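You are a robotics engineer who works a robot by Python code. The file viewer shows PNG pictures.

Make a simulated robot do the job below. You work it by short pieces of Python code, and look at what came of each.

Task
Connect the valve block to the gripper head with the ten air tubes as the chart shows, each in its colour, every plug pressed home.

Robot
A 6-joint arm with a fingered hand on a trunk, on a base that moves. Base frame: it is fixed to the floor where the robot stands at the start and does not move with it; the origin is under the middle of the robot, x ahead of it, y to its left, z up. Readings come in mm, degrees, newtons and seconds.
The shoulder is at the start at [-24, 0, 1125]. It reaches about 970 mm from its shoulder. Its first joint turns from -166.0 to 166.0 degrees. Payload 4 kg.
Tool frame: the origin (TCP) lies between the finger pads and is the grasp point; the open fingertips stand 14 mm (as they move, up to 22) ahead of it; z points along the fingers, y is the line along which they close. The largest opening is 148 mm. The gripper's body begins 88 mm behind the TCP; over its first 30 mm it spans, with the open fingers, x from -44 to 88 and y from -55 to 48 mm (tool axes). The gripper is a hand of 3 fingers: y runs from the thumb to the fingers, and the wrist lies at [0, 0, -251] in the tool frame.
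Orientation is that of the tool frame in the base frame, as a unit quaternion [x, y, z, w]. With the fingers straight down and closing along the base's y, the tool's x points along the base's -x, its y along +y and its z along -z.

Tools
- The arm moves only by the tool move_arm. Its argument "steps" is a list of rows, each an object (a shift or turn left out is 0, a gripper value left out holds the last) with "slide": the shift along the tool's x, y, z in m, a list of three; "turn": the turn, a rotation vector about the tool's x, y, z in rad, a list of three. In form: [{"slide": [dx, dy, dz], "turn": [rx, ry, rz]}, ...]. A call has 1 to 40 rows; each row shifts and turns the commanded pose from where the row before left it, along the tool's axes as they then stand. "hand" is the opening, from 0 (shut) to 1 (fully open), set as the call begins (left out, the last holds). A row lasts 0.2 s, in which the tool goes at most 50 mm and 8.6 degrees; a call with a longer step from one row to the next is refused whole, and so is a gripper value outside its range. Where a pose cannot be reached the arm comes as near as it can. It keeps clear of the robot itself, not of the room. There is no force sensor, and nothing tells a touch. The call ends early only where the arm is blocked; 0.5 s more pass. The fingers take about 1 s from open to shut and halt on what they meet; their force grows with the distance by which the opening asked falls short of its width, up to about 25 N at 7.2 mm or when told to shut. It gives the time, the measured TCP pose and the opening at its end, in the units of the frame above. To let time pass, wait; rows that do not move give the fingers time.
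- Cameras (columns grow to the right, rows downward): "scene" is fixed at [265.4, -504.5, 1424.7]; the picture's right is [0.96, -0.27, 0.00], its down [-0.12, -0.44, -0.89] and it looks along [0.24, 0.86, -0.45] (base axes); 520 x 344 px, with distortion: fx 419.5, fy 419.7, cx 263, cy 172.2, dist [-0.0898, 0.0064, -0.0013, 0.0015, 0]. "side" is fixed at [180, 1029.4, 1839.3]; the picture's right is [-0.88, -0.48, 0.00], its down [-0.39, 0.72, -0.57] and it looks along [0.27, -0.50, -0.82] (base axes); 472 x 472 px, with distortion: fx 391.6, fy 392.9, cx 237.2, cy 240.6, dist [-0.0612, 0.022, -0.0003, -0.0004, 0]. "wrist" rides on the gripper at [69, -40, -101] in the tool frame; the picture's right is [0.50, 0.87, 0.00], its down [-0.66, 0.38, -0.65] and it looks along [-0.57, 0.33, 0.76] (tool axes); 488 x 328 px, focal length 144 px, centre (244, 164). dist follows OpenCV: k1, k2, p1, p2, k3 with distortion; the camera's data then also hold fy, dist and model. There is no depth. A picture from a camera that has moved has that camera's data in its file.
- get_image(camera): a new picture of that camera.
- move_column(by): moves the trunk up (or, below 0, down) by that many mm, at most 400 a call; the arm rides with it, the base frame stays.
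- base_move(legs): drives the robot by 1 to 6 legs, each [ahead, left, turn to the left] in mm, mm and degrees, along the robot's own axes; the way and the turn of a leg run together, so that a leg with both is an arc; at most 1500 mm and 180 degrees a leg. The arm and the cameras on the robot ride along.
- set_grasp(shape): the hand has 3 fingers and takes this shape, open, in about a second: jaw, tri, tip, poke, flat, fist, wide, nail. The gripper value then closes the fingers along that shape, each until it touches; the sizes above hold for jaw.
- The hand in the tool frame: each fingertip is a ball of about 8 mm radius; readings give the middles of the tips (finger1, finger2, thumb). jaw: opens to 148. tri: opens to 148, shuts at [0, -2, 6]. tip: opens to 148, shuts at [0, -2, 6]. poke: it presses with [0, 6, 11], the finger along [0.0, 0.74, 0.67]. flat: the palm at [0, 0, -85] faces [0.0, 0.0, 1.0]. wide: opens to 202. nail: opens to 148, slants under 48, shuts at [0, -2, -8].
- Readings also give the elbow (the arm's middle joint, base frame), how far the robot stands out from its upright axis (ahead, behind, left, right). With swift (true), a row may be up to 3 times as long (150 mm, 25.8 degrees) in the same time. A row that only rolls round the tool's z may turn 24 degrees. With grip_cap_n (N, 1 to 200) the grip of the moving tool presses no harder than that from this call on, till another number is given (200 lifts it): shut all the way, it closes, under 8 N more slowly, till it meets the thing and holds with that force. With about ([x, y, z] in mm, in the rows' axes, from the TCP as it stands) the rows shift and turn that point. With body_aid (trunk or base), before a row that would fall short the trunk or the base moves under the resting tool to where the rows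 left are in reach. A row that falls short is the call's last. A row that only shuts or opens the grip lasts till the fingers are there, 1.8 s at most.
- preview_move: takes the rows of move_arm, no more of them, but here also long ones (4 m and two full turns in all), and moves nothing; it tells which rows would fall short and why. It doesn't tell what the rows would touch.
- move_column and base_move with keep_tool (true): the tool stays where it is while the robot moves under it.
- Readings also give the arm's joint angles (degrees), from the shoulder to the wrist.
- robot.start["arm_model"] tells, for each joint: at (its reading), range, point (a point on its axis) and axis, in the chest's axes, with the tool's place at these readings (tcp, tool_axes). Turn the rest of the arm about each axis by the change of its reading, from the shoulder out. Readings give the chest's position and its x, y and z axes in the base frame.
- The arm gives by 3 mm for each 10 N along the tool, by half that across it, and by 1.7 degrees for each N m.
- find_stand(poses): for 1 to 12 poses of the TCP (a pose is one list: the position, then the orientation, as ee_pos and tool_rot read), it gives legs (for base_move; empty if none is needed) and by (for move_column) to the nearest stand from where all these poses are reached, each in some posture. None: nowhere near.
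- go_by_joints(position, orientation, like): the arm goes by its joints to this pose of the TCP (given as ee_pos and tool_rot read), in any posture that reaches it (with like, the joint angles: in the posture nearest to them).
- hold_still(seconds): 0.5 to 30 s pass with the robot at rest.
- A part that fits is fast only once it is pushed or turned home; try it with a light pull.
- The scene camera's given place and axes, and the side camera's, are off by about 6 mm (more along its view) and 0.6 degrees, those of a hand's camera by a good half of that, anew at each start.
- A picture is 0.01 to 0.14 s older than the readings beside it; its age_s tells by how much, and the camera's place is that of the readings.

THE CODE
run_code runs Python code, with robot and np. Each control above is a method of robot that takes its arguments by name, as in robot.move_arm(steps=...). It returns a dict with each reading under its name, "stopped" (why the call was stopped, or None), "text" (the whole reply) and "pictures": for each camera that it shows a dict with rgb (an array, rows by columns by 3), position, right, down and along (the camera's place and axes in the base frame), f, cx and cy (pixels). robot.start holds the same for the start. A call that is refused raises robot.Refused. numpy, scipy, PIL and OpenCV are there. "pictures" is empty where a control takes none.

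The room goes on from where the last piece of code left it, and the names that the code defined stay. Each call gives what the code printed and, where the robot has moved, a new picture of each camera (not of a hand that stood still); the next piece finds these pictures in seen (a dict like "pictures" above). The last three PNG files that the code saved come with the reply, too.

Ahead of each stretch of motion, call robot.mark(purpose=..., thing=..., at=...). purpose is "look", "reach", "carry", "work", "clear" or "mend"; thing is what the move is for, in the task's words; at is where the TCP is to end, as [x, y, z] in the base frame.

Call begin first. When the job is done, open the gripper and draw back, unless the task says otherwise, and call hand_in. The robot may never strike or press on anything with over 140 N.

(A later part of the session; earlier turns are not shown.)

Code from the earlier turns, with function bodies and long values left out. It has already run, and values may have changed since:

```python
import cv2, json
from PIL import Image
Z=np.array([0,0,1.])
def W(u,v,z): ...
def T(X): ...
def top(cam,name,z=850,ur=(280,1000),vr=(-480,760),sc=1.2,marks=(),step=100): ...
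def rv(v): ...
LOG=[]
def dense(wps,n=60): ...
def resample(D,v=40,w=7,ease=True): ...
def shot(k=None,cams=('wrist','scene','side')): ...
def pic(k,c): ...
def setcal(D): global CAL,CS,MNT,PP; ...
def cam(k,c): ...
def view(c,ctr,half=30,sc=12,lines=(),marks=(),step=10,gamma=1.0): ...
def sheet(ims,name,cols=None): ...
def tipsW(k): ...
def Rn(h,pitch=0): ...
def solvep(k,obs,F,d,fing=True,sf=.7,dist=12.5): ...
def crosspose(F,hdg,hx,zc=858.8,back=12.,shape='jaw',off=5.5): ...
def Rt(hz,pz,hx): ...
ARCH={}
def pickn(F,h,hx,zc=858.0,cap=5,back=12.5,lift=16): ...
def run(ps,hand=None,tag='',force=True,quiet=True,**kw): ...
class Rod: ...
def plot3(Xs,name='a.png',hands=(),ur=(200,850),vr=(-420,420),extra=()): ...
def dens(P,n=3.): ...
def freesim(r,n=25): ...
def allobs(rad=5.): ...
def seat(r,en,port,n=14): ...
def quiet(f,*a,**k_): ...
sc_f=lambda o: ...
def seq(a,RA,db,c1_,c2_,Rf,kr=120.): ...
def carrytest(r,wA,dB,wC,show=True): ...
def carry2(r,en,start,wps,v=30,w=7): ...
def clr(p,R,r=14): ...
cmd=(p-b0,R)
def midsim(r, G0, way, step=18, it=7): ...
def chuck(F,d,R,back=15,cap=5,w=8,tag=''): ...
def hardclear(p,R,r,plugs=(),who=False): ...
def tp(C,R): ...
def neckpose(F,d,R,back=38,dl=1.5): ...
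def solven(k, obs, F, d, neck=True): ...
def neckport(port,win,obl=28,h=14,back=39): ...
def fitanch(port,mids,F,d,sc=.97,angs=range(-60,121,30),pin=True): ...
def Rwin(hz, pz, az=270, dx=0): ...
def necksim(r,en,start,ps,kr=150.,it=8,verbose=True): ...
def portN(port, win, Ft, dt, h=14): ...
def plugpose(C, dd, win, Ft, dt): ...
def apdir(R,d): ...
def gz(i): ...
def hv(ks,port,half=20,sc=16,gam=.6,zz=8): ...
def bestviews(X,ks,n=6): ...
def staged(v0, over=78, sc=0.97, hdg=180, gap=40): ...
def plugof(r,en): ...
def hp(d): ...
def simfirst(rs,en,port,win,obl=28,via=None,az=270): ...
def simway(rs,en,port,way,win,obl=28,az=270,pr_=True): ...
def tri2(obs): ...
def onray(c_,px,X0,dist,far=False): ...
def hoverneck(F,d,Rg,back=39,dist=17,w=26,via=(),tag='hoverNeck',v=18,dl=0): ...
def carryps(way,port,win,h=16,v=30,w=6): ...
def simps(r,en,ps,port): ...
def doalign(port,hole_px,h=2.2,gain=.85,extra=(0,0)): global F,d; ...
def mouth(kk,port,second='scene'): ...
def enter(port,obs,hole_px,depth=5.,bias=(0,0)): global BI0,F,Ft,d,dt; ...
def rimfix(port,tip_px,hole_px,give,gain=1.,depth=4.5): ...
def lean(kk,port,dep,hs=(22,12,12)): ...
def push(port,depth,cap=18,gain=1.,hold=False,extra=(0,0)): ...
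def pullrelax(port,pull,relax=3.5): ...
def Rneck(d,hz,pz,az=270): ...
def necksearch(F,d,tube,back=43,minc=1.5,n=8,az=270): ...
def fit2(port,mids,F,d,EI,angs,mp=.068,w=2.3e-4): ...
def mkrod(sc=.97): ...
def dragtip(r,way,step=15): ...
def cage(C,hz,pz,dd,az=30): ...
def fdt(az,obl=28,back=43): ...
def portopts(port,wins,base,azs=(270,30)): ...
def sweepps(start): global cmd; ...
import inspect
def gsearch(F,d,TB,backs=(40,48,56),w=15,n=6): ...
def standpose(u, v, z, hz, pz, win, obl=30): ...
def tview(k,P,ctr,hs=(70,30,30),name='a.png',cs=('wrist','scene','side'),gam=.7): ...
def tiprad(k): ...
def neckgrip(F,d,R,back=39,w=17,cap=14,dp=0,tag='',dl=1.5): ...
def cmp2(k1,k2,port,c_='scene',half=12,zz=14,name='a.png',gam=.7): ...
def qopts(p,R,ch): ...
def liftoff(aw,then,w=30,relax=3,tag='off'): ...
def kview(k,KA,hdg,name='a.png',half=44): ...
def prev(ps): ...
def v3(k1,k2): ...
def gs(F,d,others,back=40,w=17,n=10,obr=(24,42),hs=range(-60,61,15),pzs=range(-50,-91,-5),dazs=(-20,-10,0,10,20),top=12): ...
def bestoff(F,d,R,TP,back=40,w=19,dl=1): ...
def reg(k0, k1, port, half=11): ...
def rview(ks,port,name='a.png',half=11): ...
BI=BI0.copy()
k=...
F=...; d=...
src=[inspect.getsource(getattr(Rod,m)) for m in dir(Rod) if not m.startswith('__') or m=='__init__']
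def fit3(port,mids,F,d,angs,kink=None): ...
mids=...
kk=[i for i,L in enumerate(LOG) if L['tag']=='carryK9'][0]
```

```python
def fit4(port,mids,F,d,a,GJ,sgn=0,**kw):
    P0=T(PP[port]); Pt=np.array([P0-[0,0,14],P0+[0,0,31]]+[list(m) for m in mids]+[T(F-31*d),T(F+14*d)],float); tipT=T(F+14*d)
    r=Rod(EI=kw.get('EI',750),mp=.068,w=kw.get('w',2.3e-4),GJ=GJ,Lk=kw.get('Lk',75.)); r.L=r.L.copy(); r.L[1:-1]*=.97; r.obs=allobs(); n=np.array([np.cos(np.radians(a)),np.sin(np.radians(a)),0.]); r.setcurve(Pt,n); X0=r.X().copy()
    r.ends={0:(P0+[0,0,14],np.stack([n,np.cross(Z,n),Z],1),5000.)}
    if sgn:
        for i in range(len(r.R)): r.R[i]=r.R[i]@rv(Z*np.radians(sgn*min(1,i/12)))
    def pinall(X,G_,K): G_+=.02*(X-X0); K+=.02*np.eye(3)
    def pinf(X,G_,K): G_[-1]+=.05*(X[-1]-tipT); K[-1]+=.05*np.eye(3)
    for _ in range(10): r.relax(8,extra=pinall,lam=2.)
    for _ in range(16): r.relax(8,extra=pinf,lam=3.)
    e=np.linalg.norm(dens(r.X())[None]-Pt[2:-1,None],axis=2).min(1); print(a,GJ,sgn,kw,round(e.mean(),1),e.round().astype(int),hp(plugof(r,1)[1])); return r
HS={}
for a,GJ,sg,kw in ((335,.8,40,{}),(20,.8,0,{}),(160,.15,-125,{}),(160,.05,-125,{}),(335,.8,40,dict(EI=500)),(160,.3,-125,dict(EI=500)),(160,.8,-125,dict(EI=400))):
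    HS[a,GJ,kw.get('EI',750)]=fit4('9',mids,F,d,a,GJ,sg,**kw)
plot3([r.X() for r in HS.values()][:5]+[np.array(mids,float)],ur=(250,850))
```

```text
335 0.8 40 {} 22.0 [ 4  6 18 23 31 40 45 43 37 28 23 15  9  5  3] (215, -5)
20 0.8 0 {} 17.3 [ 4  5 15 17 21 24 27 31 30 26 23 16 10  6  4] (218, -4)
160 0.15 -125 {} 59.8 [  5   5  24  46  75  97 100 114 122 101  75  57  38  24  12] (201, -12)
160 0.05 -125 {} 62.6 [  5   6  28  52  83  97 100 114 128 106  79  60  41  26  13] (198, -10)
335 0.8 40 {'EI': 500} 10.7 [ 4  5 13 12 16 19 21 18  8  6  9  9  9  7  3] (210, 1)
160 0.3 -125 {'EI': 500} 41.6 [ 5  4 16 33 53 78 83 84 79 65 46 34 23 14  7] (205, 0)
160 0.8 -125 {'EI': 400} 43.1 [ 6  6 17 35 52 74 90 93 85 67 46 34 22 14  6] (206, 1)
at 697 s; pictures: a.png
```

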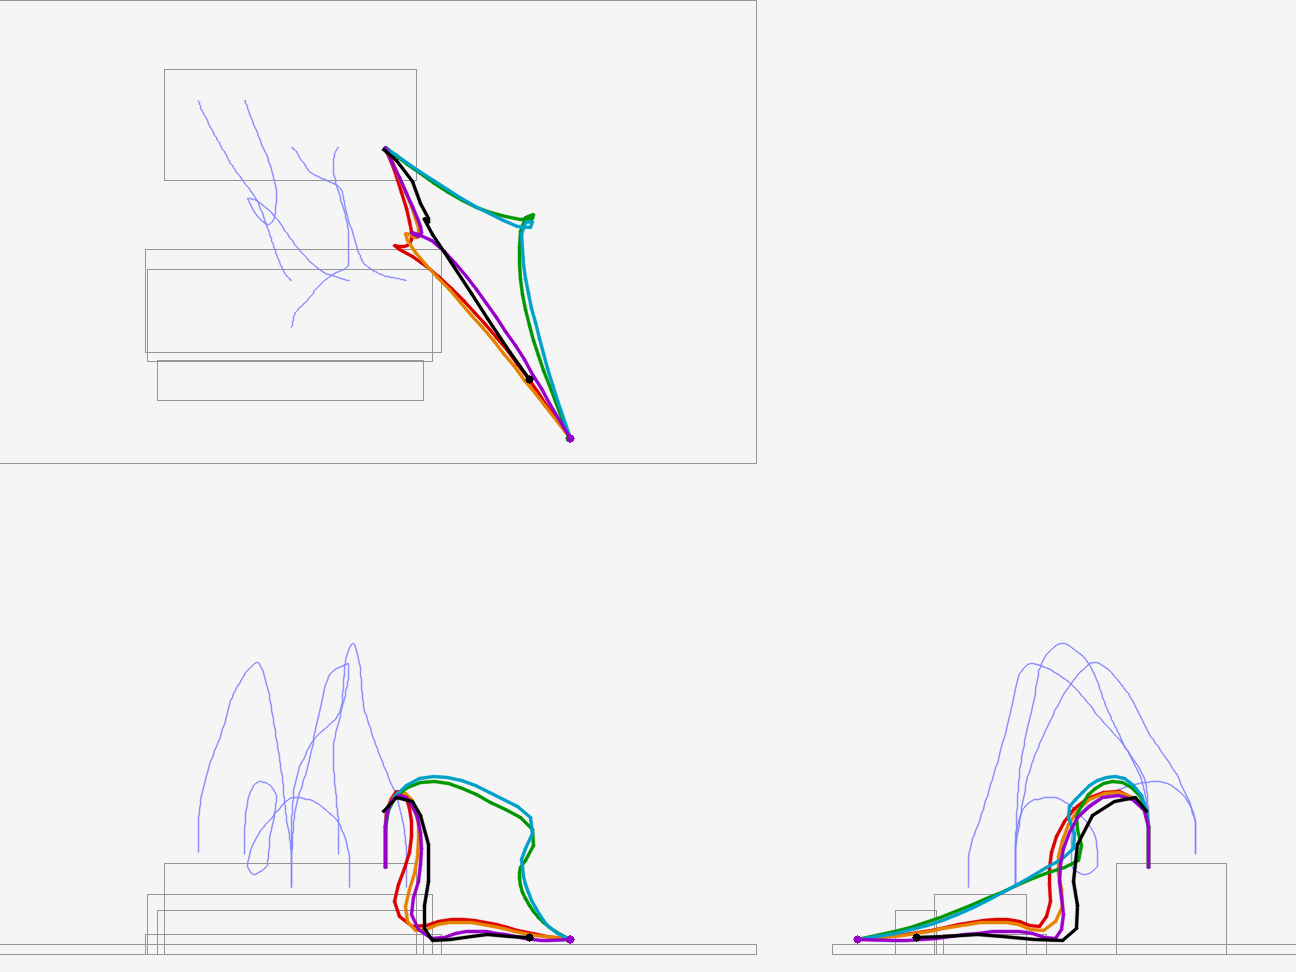

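```python
import time, inspect
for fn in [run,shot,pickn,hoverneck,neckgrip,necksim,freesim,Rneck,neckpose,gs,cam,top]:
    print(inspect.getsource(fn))
```

```text
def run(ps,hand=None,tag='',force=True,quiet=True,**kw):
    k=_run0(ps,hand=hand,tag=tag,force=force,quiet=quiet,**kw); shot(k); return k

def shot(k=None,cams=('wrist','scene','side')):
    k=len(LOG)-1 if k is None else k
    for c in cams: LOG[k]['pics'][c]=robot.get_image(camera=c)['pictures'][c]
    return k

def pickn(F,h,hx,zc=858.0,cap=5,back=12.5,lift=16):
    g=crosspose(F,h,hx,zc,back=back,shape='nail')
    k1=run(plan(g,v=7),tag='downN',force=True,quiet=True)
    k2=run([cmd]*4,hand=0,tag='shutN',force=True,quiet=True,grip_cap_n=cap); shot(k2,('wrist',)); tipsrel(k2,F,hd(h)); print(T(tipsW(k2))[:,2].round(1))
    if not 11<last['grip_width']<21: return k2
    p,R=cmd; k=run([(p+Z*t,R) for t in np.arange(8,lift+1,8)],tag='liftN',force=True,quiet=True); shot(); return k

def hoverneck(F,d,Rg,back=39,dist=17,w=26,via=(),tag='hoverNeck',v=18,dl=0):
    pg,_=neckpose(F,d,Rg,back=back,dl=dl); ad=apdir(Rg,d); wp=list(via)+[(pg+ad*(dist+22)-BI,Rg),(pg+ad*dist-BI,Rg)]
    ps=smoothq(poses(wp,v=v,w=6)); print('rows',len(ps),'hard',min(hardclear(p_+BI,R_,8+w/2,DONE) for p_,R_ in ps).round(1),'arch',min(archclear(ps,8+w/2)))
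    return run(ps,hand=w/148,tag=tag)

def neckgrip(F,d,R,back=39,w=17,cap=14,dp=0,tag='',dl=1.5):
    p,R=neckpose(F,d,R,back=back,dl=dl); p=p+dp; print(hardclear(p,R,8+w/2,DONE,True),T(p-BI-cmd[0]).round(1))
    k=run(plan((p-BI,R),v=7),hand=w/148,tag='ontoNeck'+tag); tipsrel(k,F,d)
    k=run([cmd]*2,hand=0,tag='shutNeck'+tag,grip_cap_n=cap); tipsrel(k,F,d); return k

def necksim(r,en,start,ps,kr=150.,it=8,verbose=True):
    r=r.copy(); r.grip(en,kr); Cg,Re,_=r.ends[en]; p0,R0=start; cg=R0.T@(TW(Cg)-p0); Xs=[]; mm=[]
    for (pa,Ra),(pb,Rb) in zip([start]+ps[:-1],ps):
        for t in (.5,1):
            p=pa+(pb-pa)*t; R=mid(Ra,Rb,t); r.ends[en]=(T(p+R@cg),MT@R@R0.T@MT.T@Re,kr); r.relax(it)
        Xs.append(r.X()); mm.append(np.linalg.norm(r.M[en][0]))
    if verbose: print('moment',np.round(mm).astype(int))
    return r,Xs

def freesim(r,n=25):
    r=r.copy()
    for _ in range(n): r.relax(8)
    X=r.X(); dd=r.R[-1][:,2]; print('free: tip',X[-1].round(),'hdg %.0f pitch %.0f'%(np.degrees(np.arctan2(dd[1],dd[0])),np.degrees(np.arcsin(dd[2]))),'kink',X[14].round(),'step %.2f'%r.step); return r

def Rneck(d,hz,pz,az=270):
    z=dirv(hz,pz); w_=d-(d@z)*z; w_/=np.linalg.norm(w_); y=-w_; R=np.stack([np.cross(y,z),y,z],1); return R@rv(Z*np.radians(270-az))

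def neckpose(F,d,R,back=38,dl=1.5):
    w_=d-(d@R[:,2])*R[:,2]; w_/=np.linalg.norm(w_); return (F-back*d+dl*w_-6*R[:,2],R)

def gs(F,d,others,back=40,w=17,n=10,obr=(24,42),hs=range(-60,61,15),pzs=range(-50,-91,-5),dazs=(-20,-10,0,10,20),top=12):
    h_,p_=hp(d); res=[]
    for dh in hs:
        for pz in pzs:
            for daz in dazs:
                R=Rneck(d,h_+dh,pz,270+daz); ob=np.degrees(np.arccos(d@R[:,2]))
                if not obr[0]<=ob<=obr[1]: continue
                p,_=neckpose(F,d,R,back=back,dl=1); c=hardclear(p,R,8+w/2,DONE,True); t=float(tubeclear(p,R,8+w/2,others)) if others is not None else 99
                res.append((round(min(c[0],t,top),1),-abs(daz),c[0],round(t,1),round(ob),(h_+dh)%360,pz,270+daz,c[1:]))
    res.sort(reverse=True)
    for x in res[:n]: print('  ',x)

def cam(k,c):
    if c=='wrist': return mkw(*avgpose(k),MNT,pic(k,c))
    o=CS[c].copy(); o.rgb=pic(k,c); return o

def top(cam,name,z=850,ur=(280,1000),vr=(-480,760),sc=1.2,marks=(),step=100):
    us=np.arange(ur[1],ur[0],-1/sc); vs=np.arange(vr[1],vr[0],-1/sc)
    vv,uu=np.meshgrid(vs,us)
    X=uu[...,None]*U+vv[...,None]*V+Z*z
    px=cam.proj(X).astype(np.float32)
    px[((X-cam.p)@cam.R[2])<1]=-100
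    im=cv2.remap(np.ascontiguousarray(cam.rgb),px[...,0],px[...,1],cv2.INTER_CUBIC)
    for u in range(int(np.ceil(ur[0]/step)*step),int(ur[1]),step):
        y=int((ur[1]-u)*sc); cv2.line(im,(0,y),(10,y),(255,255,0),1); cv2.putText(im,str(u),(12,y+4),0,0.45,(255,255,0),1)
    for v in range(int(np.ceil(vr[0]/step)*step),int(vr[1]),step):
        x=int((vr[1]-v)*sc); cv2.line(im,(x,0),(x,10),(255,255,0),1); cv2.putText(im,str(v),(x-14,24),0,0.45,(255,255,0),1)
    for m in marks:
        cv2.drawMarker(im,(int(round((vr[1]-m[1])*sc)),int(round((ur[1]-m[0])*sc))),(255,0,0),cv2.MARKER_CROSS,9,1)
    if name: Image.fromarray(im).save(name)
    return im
at 697 s; pictures: none, as the robot has not moved
```

```python
k=shot()
print(k,F,hp(d),T(cmd[0]+BI))
Image.fromarray(cv2.resize(pic(k,'scene'),None,fx=3,fy=3,interpolation=cv2.INTER_CUBIC)).save('a.png')
Image.fromarray(cv2.resize(pic(k,'side'),None,fx=3,fy=3,interpolation=cv2.INTER_CUBIC)).save('b.png')
Image.fromarray(cv2.resize(pic(k,'wrist'),None,fx=3,fy=3,interpolation=cv2.INTER_CUBIC)).save('c.png')
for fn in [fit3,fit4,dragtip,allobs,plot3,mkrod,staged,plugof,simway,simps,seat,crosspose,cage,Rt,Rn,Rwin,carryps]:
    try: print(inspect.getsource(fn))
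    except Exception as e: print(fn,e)
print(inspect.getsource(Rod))
```

```text
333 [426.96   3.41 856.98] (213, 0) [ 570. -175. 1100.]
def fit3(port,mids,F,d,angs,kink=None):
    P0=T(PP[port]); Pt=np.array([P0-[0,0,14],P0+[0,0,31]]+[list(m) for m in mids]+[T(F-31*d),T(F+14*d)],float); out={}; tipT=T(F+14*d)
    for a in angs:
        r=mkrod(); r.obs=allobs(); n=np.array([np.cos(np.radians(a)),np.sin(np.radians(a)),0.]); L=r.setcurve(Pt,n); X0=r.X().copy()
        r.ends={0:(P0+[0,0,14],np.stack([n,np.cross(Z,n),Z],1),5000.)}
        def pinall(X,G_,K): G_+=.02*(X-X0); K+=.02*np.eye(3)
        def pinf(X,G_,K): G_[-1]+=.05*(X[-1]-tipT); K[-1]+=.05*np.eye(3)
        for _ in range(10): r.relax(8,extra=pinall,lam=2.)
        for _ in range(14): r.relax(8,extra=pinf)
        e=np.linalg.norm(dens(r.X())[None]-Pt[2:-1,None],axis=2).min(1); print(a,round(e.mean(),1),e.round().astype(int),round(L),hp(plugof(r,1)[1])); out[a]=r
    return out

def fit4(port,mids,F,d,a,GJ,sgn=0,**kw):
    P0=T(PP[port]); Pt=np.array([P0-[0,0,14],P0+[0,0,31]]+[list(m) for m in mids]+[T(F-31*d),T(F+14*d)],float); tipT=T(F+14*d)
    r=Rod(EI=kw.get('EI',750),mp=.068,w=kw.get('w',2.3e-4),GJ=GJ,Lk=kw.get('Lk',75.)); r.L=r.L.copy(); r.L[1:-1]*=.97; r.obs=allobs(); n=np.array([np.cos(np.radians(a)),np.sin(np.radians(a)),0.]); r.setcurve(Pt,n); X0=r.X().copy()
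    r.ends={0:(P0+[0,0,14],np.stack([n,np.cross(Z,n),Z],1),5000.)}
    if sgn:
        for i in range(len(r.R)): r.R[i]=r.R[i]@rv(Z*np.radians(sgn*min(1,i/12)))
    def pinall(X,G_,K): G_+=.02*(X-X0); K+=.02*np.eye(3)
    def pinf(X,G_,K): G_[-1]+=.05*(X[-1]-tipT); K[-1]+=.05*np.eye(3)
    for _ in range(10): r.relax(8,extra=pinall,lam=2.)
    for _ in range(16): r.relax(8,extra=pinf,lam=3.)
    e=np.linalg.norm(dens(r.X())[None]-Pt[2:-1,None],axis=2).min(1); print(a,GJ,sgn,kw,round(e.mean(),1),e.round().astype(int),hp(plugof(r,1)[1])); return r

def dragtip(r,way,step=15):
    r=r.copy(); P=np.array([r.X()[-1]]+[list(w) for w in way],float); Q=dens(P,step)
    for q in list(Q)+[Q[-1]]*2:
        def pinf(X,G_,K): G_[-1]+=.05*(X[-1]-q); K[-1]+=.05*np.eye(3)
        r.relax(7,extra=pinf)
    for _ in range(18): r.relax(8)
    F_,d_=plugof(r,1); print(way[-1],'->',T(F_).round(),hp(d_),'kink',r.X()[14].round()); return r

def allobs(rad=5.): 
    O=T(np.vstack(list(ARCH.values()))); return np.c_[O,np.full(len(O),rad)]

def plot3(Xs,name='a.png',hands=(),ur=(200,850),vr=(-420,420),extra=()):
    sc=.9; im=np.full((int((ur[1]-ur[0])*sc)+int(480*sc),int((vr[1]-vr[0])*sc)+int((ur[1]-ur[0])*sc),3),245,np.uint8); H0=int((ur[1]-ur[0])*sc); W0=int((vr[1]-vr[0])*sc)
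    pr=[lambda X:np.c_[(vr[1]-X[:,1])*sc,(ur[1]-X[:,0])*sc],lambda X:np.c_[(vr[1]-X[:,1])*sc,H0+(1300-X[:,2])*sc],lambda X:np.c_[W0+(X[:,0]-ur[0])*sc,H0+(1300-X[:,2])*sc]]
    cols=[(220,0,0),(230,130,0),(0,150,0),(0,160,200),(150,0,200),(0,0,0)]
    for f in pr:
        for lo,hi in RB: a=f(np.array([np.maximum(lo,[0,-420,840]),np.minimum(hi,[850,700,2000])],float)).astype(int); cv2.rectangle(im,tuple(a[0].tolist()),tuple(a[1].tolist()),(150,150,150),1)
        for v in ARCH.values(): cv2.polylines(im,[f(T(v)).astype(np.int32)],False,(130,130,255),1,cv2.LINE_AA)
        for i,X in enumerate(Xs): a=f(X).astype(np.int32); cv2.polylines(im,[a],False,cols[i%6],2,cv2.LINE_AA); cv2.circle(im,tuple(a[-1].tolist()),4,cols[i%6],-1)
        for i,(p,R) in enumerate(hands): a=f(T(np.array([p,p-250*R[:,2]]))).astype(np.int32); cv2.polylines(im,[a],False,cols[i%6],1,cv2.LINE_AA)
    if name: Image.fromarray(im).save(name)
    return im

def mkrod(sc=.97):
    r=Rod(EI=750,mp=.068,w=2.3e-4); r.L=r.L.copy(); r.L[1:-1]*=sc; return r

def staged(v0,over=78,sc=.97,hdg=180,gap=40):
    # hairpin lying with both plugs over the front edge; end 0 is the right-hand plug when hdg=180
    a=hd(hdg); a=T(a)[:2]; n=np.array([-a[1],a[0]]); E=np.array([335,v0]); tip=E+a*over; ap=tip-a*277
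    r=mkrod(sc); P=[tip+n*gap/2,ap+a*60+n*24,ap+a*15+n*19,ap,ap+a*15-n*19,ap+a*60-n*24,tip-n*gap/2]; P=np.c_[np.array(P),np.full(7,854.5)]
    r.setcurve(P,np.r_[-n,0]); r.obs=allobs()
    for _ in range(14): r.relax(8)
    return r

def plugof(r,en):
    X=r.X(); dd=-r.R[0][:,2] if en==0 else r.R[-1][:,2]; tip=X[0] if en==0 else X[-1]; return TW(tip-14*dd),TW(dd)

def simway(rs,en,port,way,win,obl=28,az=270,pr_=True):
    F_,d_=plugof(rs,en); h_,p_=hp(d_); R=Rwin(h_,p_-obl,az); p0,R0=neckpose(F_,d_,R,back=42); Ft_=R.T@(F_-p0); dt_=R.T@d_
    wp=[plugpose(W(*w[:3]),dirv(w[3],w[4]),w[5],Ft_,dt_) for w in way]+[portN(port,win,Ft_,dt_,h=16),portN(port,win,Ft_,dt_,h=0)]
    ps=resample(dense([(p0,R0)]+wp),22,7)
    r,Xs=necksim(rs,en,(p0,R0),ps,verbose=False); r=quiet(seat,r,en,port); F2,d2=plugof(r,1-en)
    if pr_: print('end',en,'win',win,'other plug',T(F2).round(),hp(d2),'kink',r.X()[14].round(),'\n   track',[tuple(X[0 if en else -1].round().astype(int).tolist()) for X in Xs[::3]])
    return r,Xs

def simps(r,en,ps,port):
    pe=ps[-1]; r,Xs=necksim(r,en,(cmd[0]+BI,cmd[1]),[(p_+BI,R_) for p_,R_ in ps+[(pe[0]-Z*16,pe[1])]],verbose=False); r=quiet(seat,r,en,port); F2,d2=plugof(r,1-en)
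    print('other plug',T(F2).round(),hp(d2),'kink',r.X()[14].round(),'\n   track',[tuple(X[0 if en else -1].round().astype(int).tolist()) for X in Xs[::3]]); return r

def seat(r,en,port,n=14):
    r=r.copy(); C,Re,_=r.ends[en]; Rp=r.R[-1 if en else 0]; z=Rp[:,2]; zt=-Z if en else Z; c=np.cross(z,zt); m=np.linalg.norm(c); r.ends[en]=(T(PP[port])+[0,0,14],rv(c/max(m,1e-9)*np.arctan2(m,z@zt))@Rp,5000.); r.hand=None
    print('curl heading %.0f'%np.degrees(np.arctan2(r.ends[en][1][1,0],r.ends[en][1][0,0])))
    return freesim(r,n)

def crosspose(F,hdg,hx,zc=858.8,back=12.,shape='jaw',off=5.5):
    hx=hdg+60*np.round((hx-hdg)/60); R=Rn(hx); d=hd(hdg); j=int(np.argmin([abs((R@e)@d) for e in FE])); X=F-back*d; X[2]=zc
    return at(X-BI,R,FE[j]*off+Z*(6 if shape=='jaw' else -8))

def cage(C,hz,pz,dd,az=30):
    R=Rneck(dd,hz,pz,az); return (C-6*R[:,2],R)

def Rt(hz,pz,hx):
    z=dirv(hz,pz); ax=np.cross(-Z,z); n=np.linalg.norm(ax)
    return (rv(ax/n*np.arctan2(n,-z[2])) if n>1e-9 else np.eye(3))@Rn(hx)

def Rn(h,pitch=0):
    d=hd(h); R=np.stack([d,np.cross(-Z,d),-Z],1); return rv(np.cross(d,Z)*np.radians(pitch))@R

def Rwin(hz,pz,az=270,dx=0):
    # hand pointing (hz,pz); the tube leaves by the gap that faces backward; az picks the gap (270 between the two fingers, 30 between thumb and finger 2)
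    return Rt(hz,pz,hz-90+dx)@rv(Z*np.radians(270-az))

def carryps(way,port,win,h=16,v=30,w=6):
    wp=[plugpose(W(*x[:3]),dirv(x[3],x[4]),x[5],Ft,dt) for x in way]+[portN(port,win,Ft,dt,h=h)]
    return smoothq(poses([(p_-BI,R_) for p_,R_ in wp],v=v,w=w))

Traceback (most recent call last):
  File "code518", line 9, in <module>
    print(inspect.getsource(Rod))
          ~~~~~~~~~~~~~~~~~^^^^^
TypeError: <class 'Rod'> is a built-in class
at 697 s; pictures: a.png, b.png, c.png
```

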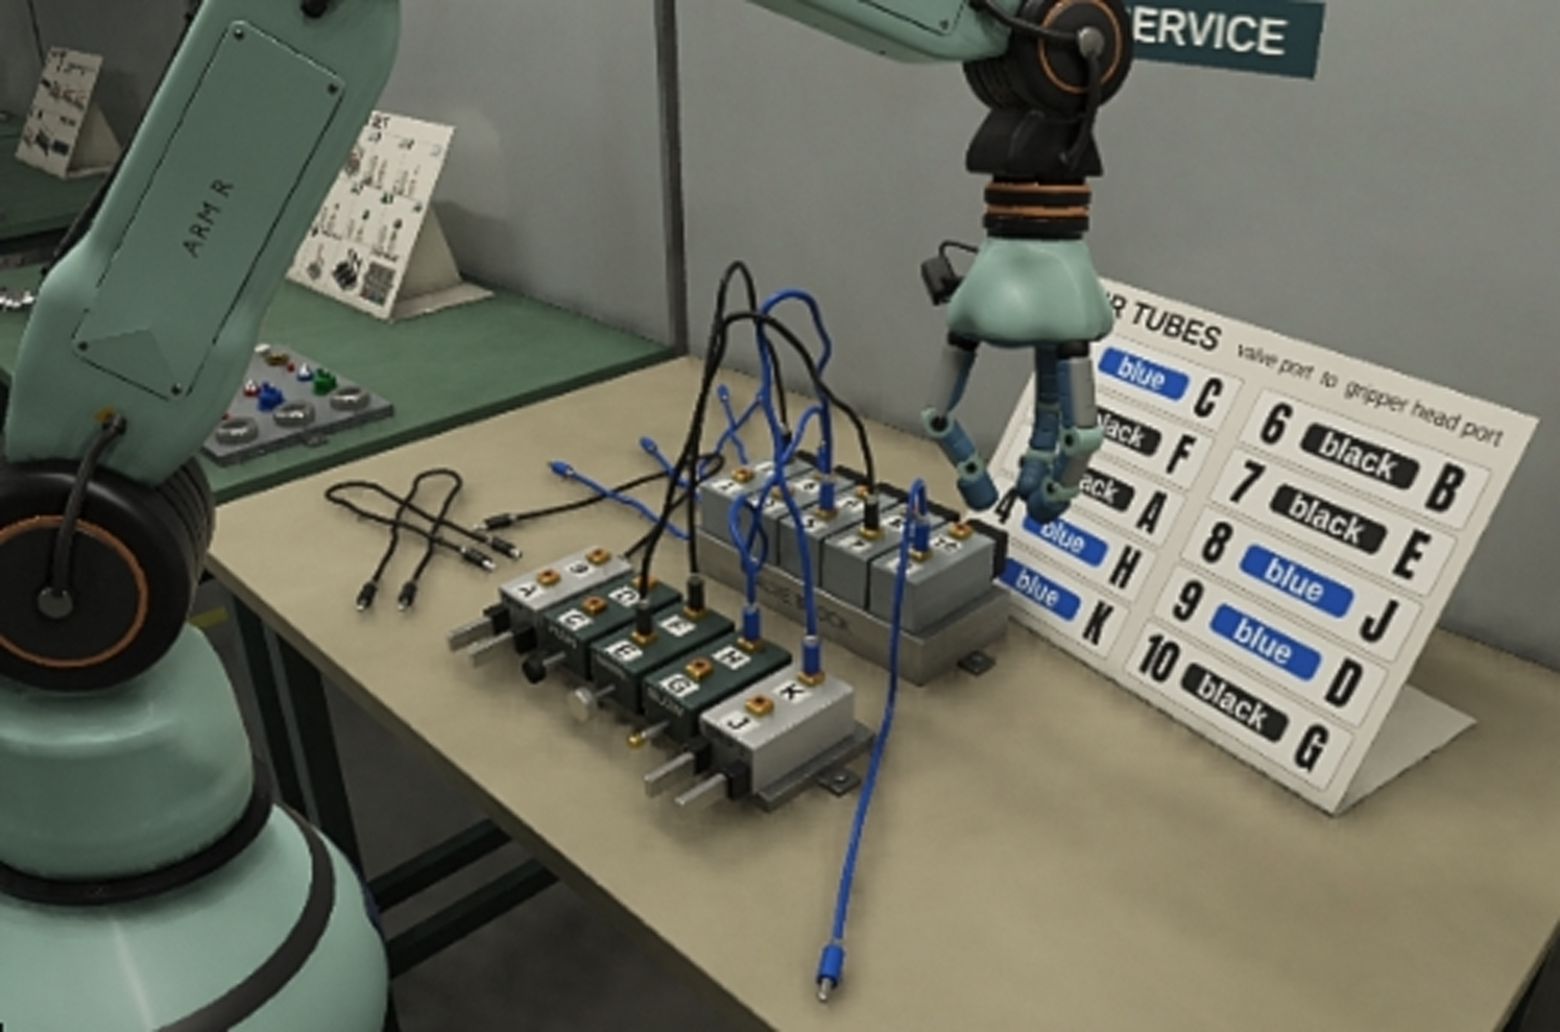

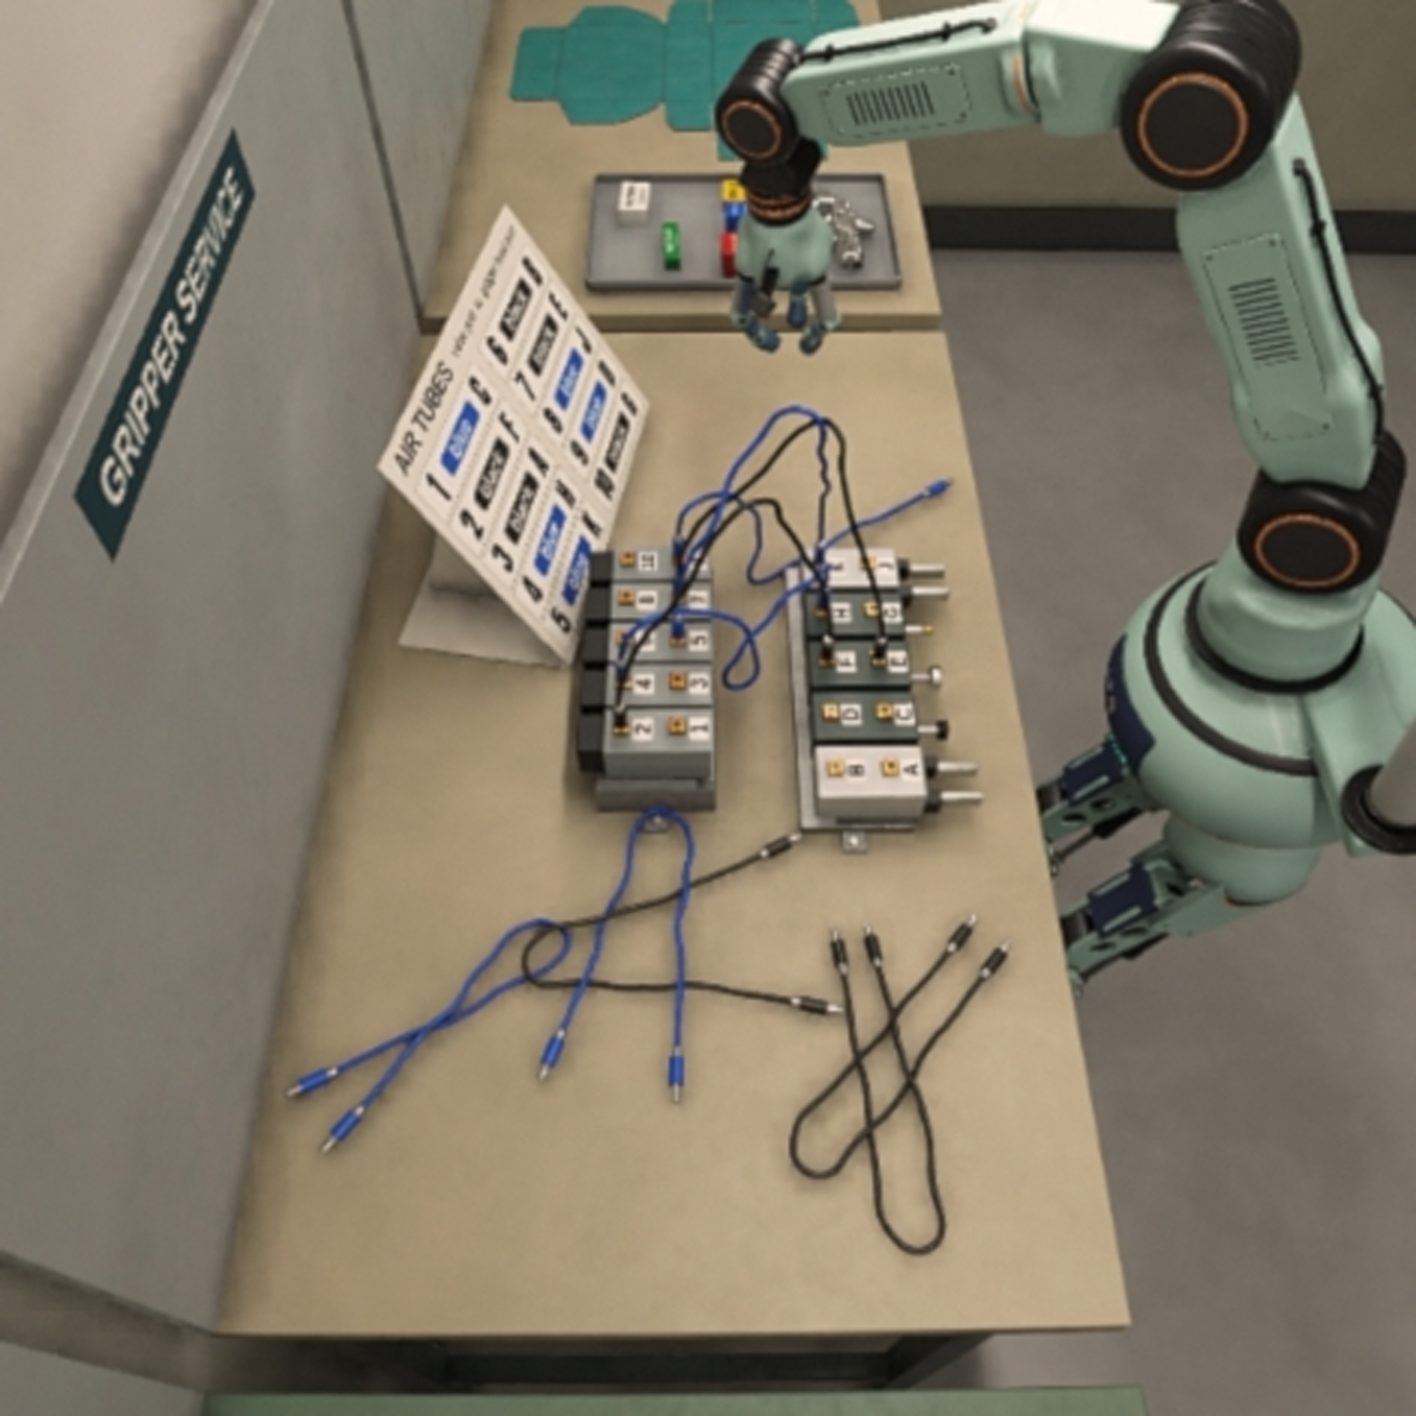

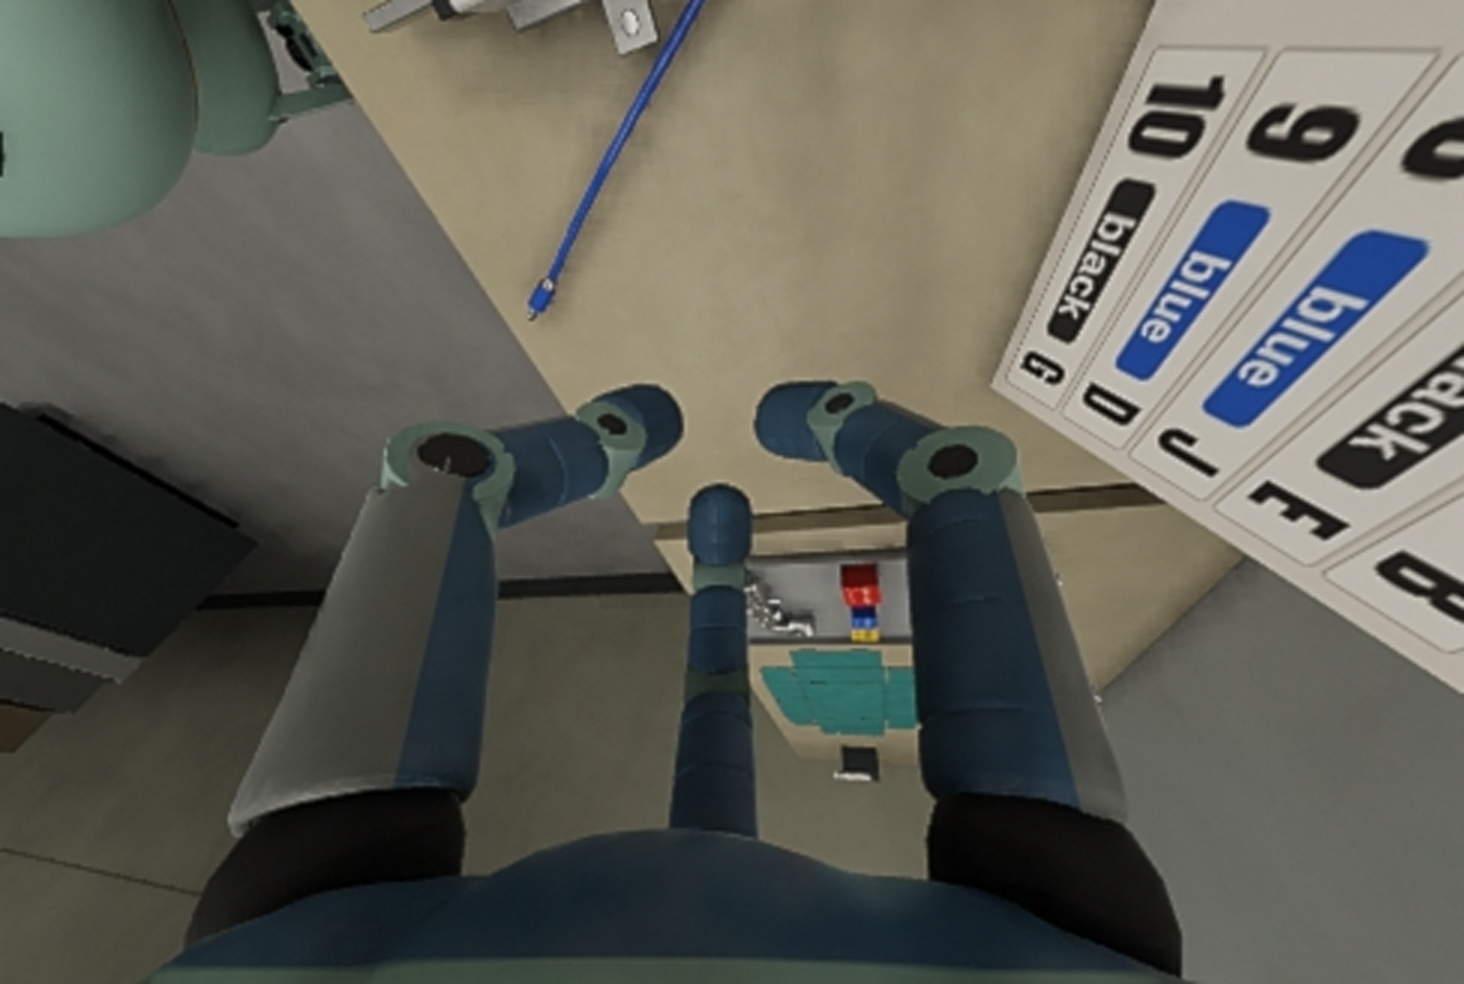

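```python
print(list(HS.keys()))
def relay(r,way,kr=150.):
    F_,d_=plugof(r,1); R0=Rn(hp(d_)[0]); p0=F_-12*d_
    wp=[(W(*w[:3]),Rn(w[3],w[4] if len(w)>4 else 0)) for w in way]
    ps=resample(dense([(p0,R0)]+wp),22,9)
    r2,Xs=necksim(r,1,(p0,R0),ps,kr=kr,verbose=False)
    r2.ends.pop(1); r2.hand=None
    r3=quiet(freesim,r2,25); F2,d2=plugof(r3,1)
    print(way[-1],'->',T(F2).round(),hp(d2),'kink',r3.X()[14].round(),'held kink',Xs[-1][14].round(),'step %.2f'%r3.step); return r3,Xs
print(Rn(0,20)[:,2], Rn(0,20)[:,0])
t0=time.time(); RES={}
for key in [(335,.8,500),(20,.8,750)]:
    for e in [(520,-200,857,235),(600,-230,857,265),(660,-200,857,285)]:
        RES[key,e]=relay(HS[key],[(430,-200,960,215),(e[0]-20,e[1],1050,(e[3]+215)/2),(e[0],e[1],950,e[3]),e])
print(time.time()-t0)
plot3([v[0].X() for v in RES.values()])
```

```text
[(335, 0.8, 750), (20, 0.8, 750), (160, 0.15, 750), (160, 0.05, 750), (335, 0.8, 500), (160, 0.3, 500), (160, 0.8, 400)]
[ 0.3   0.17 -0.94] [0.82 0.46 0.34]
(520, -200, 857, 235) -> [ 517. -214.  854.] (253, -2) kink [564.  50. 886.] held kink [559.  47. 889.] step 0.00
(600, -230, 857, 265) -> [ 598. -248.  854.] (286, -5) kink [506.  -5. 928.] held kink [513.  -7. 934.] step 0.01
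(660, -200, 857, 285) -> [ 664. -214.  854.] (298, -6) kink [512.  -5. 928.] held kink [511. -10. 934.] step 0.01
(520, -200, 857, 235) -> [ 513. -216.  854.] (251, -3) kink [570.  44. 891.] held kink [565.  46. 896.] step 0.00
(600, -230, 857, 265) -> [ 596. -244.  860.] (291, -30) kink [488. -37. 986.] held kink [514.  -4. 930.] step 0.43
(660, -200, 857, 285) -> [ 663. -218.  862.] (312, -44) kink [ 504. -101. 1039.] held kink [508. -16. 938.] step 0.21
21.684562921524048
at 697 s; pictures: a.png
```

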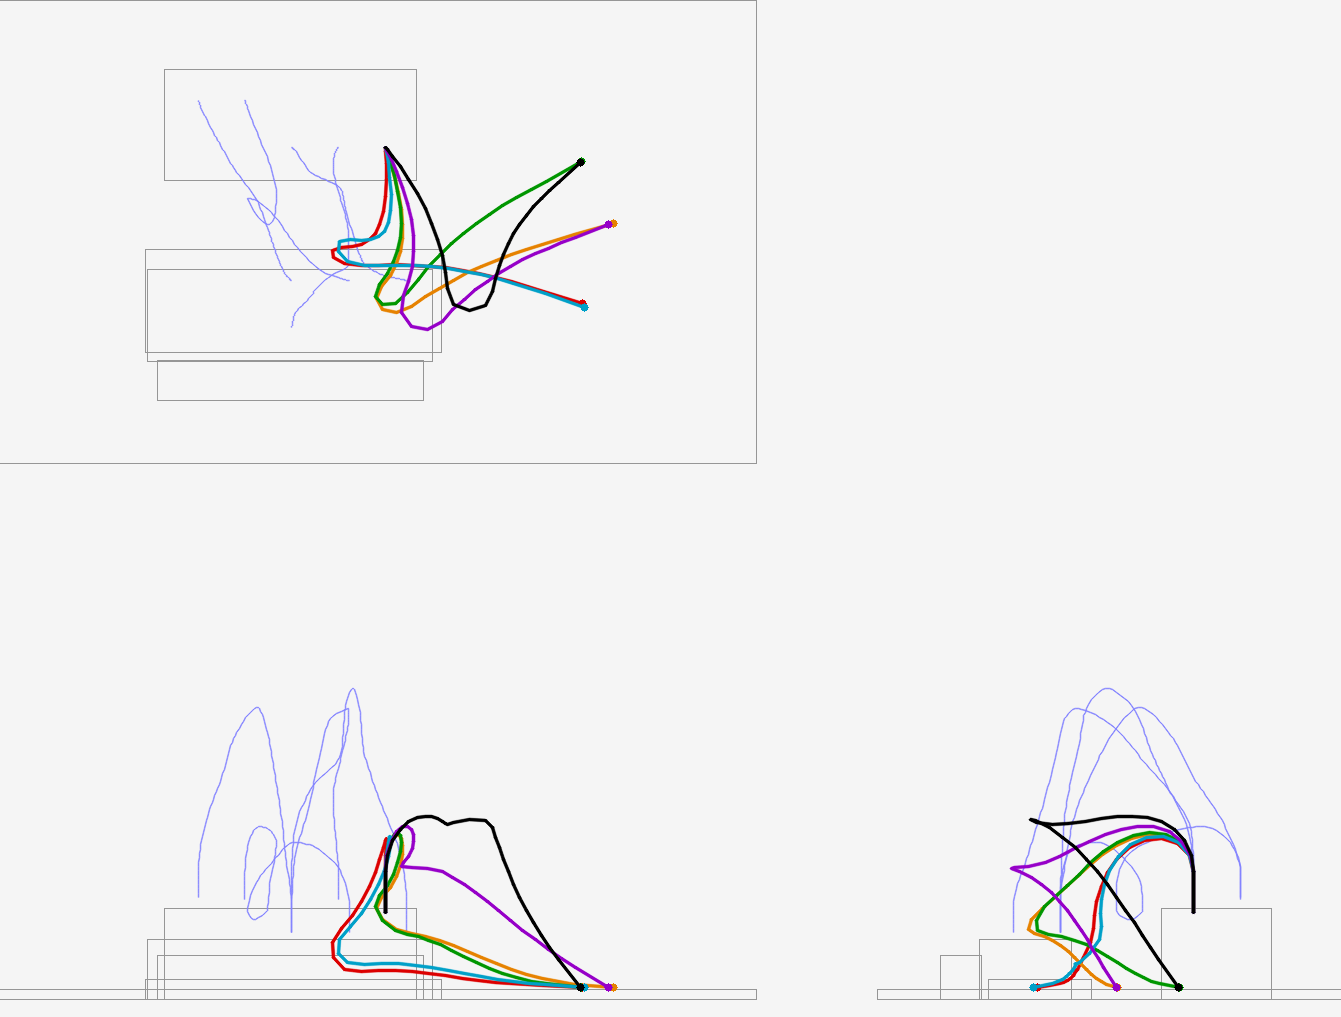

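```python
t0=time.time(); RES={}
import multiprocessing, os
print(os.cpu_count())
for key in [(335,.8,500),(20,.8,750)]:
    for e in [(470,-200,875,225,-45),(540,-210,875,250,-45),(610,-200,875,270,-45)]:
        RES[key,e]=relay(HS[key],[(400,-215,930,215,-20),(e[0]-30,e[1]-50,990,(e[3]+215)/2,-50),(e[0]-10,e[1]-20,930,e[3],-50),e])
print(time.time()-t0)
plot3([v[0].X() for v in RES.values()]); plot3([v[1][-1] for v in RES.values()],'b.png')
```

```text
2
(470, -200, 875, 225, -45) -> [ 465. -204.  856.] (238, -12) kink [530.  43. 923.] held kink [540.  25. 920.] step 0.12
(540, -210, 875, 250, -45) -> [ 535. -218.  855.] (270, -8) kink [505.  35. 938.] held kink [516.  27. 938.] step 0.03
(610, -200, 875, 270, -45) -> [ 607. -208.  855.] (292, -9) kink [502.  25. 938.] held kink [504.   9. 955.] step 0.01
(470, -200, 875, 225, -45) -> [ 462. -219.  858.] (254, -21) kink [508.  30. 943.] held kink [514.  24. 953.] step 0.16
(540, -210, 875, 250, -45) -> [ 539. -223.  860.] (274, -33) kink [484.  -3. 996.] held kink [497.   8. 983.] step 0.15
(610, -200, 875, 270, -45) -> [ 614. -215.  863.] (296, -45) kink [ 490.  -64. 1038.] held kink [ 492.  -26. 1008.] step 0.21
14.813080787658691
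at 697 s; pictures: a.png, b.png
```

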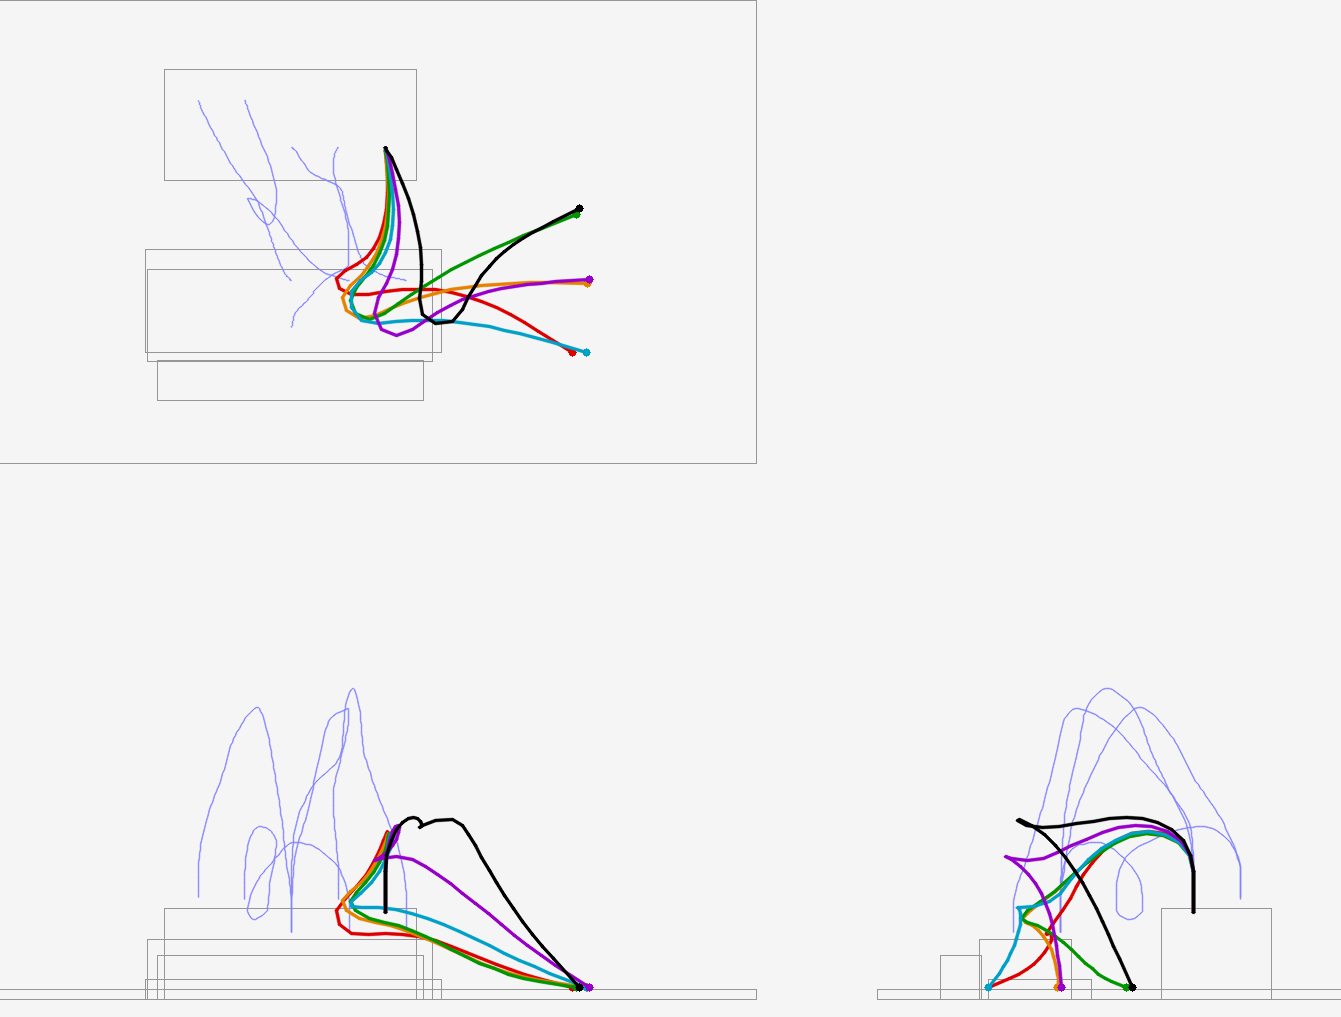

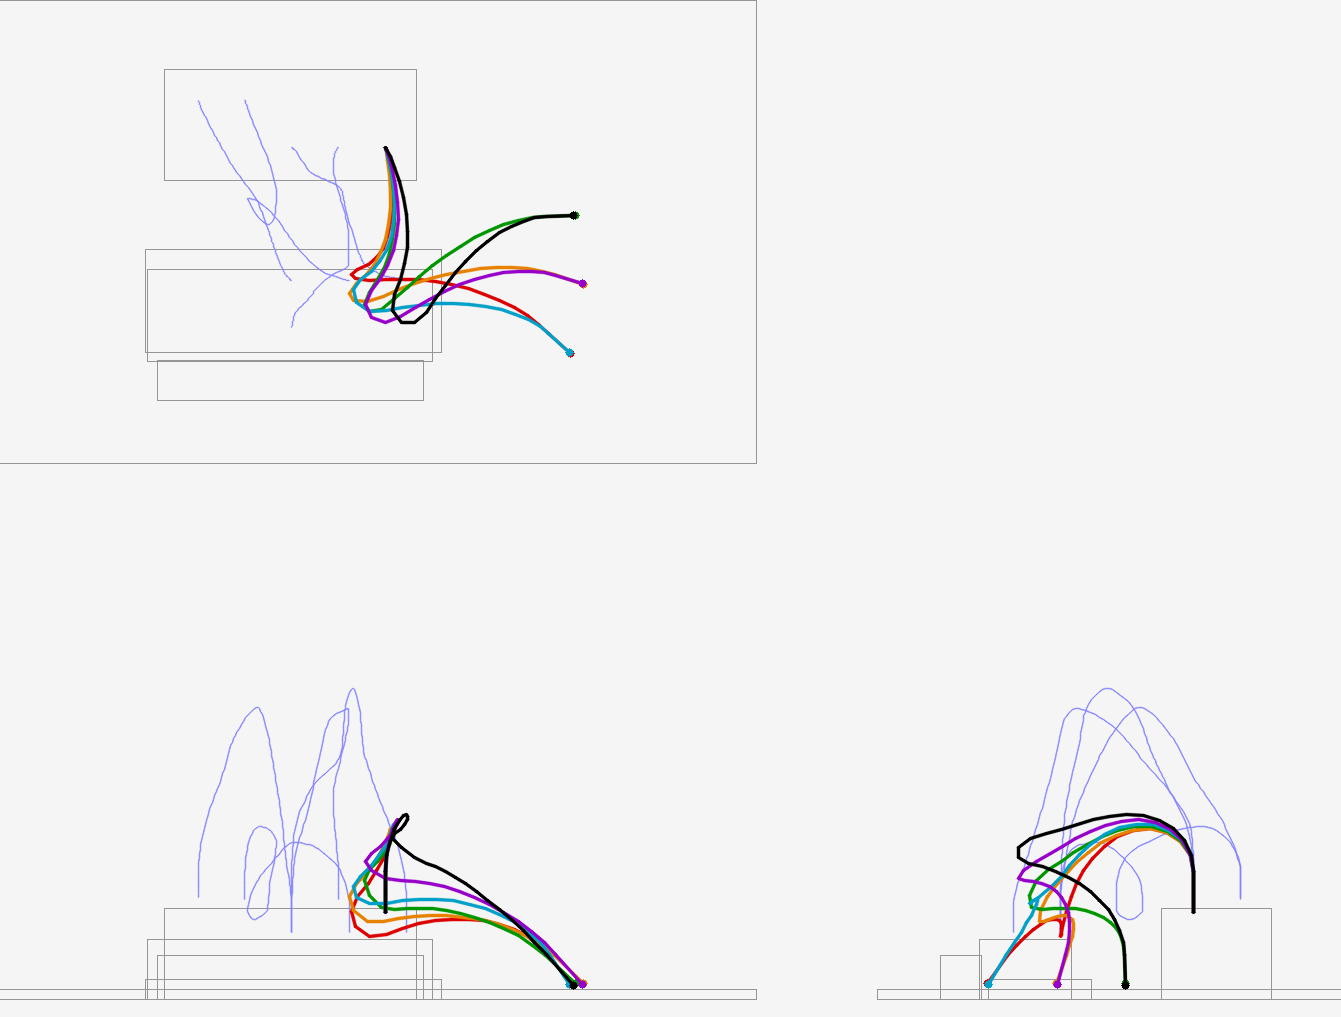

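```python
t0=time.time(); RES={}
OB=np.vstack([dens(T(v),6) for v in ARCH.values()]); OB=OB[(OB[:,1]<60)]; OB=np.c_[OB,np.full(len(OB),10.)]; print(len(OB))
for key in [(335,.8,500),(335,.8,750),(20,.8,750)]:
    r=HS[key].copy(); r.obs=OB; print(key)
    for e in [(520,-180,875,255,-45),(600,-170,875,280,-45),(670,-170,875,300,-45),(680,-260,875,290,-45)]:
        RES[key,e]=relay(r,[(400,-215,930,215,-20),(460,-270,1000,245,-50),(e[0]-20,e[1]-70,1000,e[3]-10,-55),(e[0]-5,e[1]-20,930,e[3],-50),e])
print(time.time()-t0)
for i,key in enumerate([(335,.8,500),(335,.8,750),(20,.8,750)]): plot3([v[0].X() for kk,v in RES.items() if kk[0]==key],'abc'[i]+'.png')
```

```text
140
(335, 0.8, 500)
(520, -180, 875, 255, -45) -> [ 517. -188.  856.] (268, -14) kink [496.  54. 970.] held kink [508.  53. 968.] step 0.01
(600, -170, 875, 280, -45) -> [ 599. -179.  856.] (296, -14) kink [493.  42. 964.] held kink [494.  33. 983.] step 0.01
(670, -170, 875, 300, -45) -> [ 673. -180.  855.] (322, -11) kink [484. -38. 978.] held kink [492. -31. 988.] step 0.70
(680, -260, 875, 290, -45) -> [ 681. -266.  854.] (303, -3) kink [518. -60. 919.] held kink [524. -80. 946.] step 0.01
(335, 0.8, 750)
(520, -180, 875, 255, -45) -> [ 520. -188.  861.] (268, -34) kink [ 484.   28. 1013.] held kink [ 493.    4. 1049.] step 0.11
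(600, -170, 875, 280, -45) -> [ 603. -181.  863.] (298, -47) kink [ 487.  -38. 1056.] held kink [ 490.  -11. 1041.] step 0.11
(670, -170, 875, 300, -45) -> [ 674. -179.  862.] (326, -44) kink [ 503.  -94. 1051.] held kink [ 501.  -68. 1033.] step 0.11
(680, -260, 875, 290, -45) -> [ 681. -264.  859.] (306, -27) kink [ 511. -113. 1003.] held kink [ 525. -112. 1005.] step 0.07
(20, 0.8, 750)
(520, -180, 875, 255, -45) -> [ 520. -193.  861.] (268, -38) kink [ 485.   19. 1009.] held kink [500.  42. 987.] step 0.17
(600, -170, 875, 280, -45) -> [ 606. -184.  865.] (291, -59) kink [ 503.  -77. 1076.] held kink [ 488.  -15. 1042.] step 0.43
(670, -170, 875, 300, -45) -> [ 678. -181.  864.] (325, -58) kink [ 532. -129. 1077.] held kink [ 498.  -68. 1028.] step 0.40
(680, -260, 875, 290, -45) -> [ 682. -266.  860.] (308, -31) kink [ 513. -116. 1003.] held kink [ 521. -109.  997.] step 0.11
37.549177408218384
at 697 s; pictures: a.png, b.png, c.png
```

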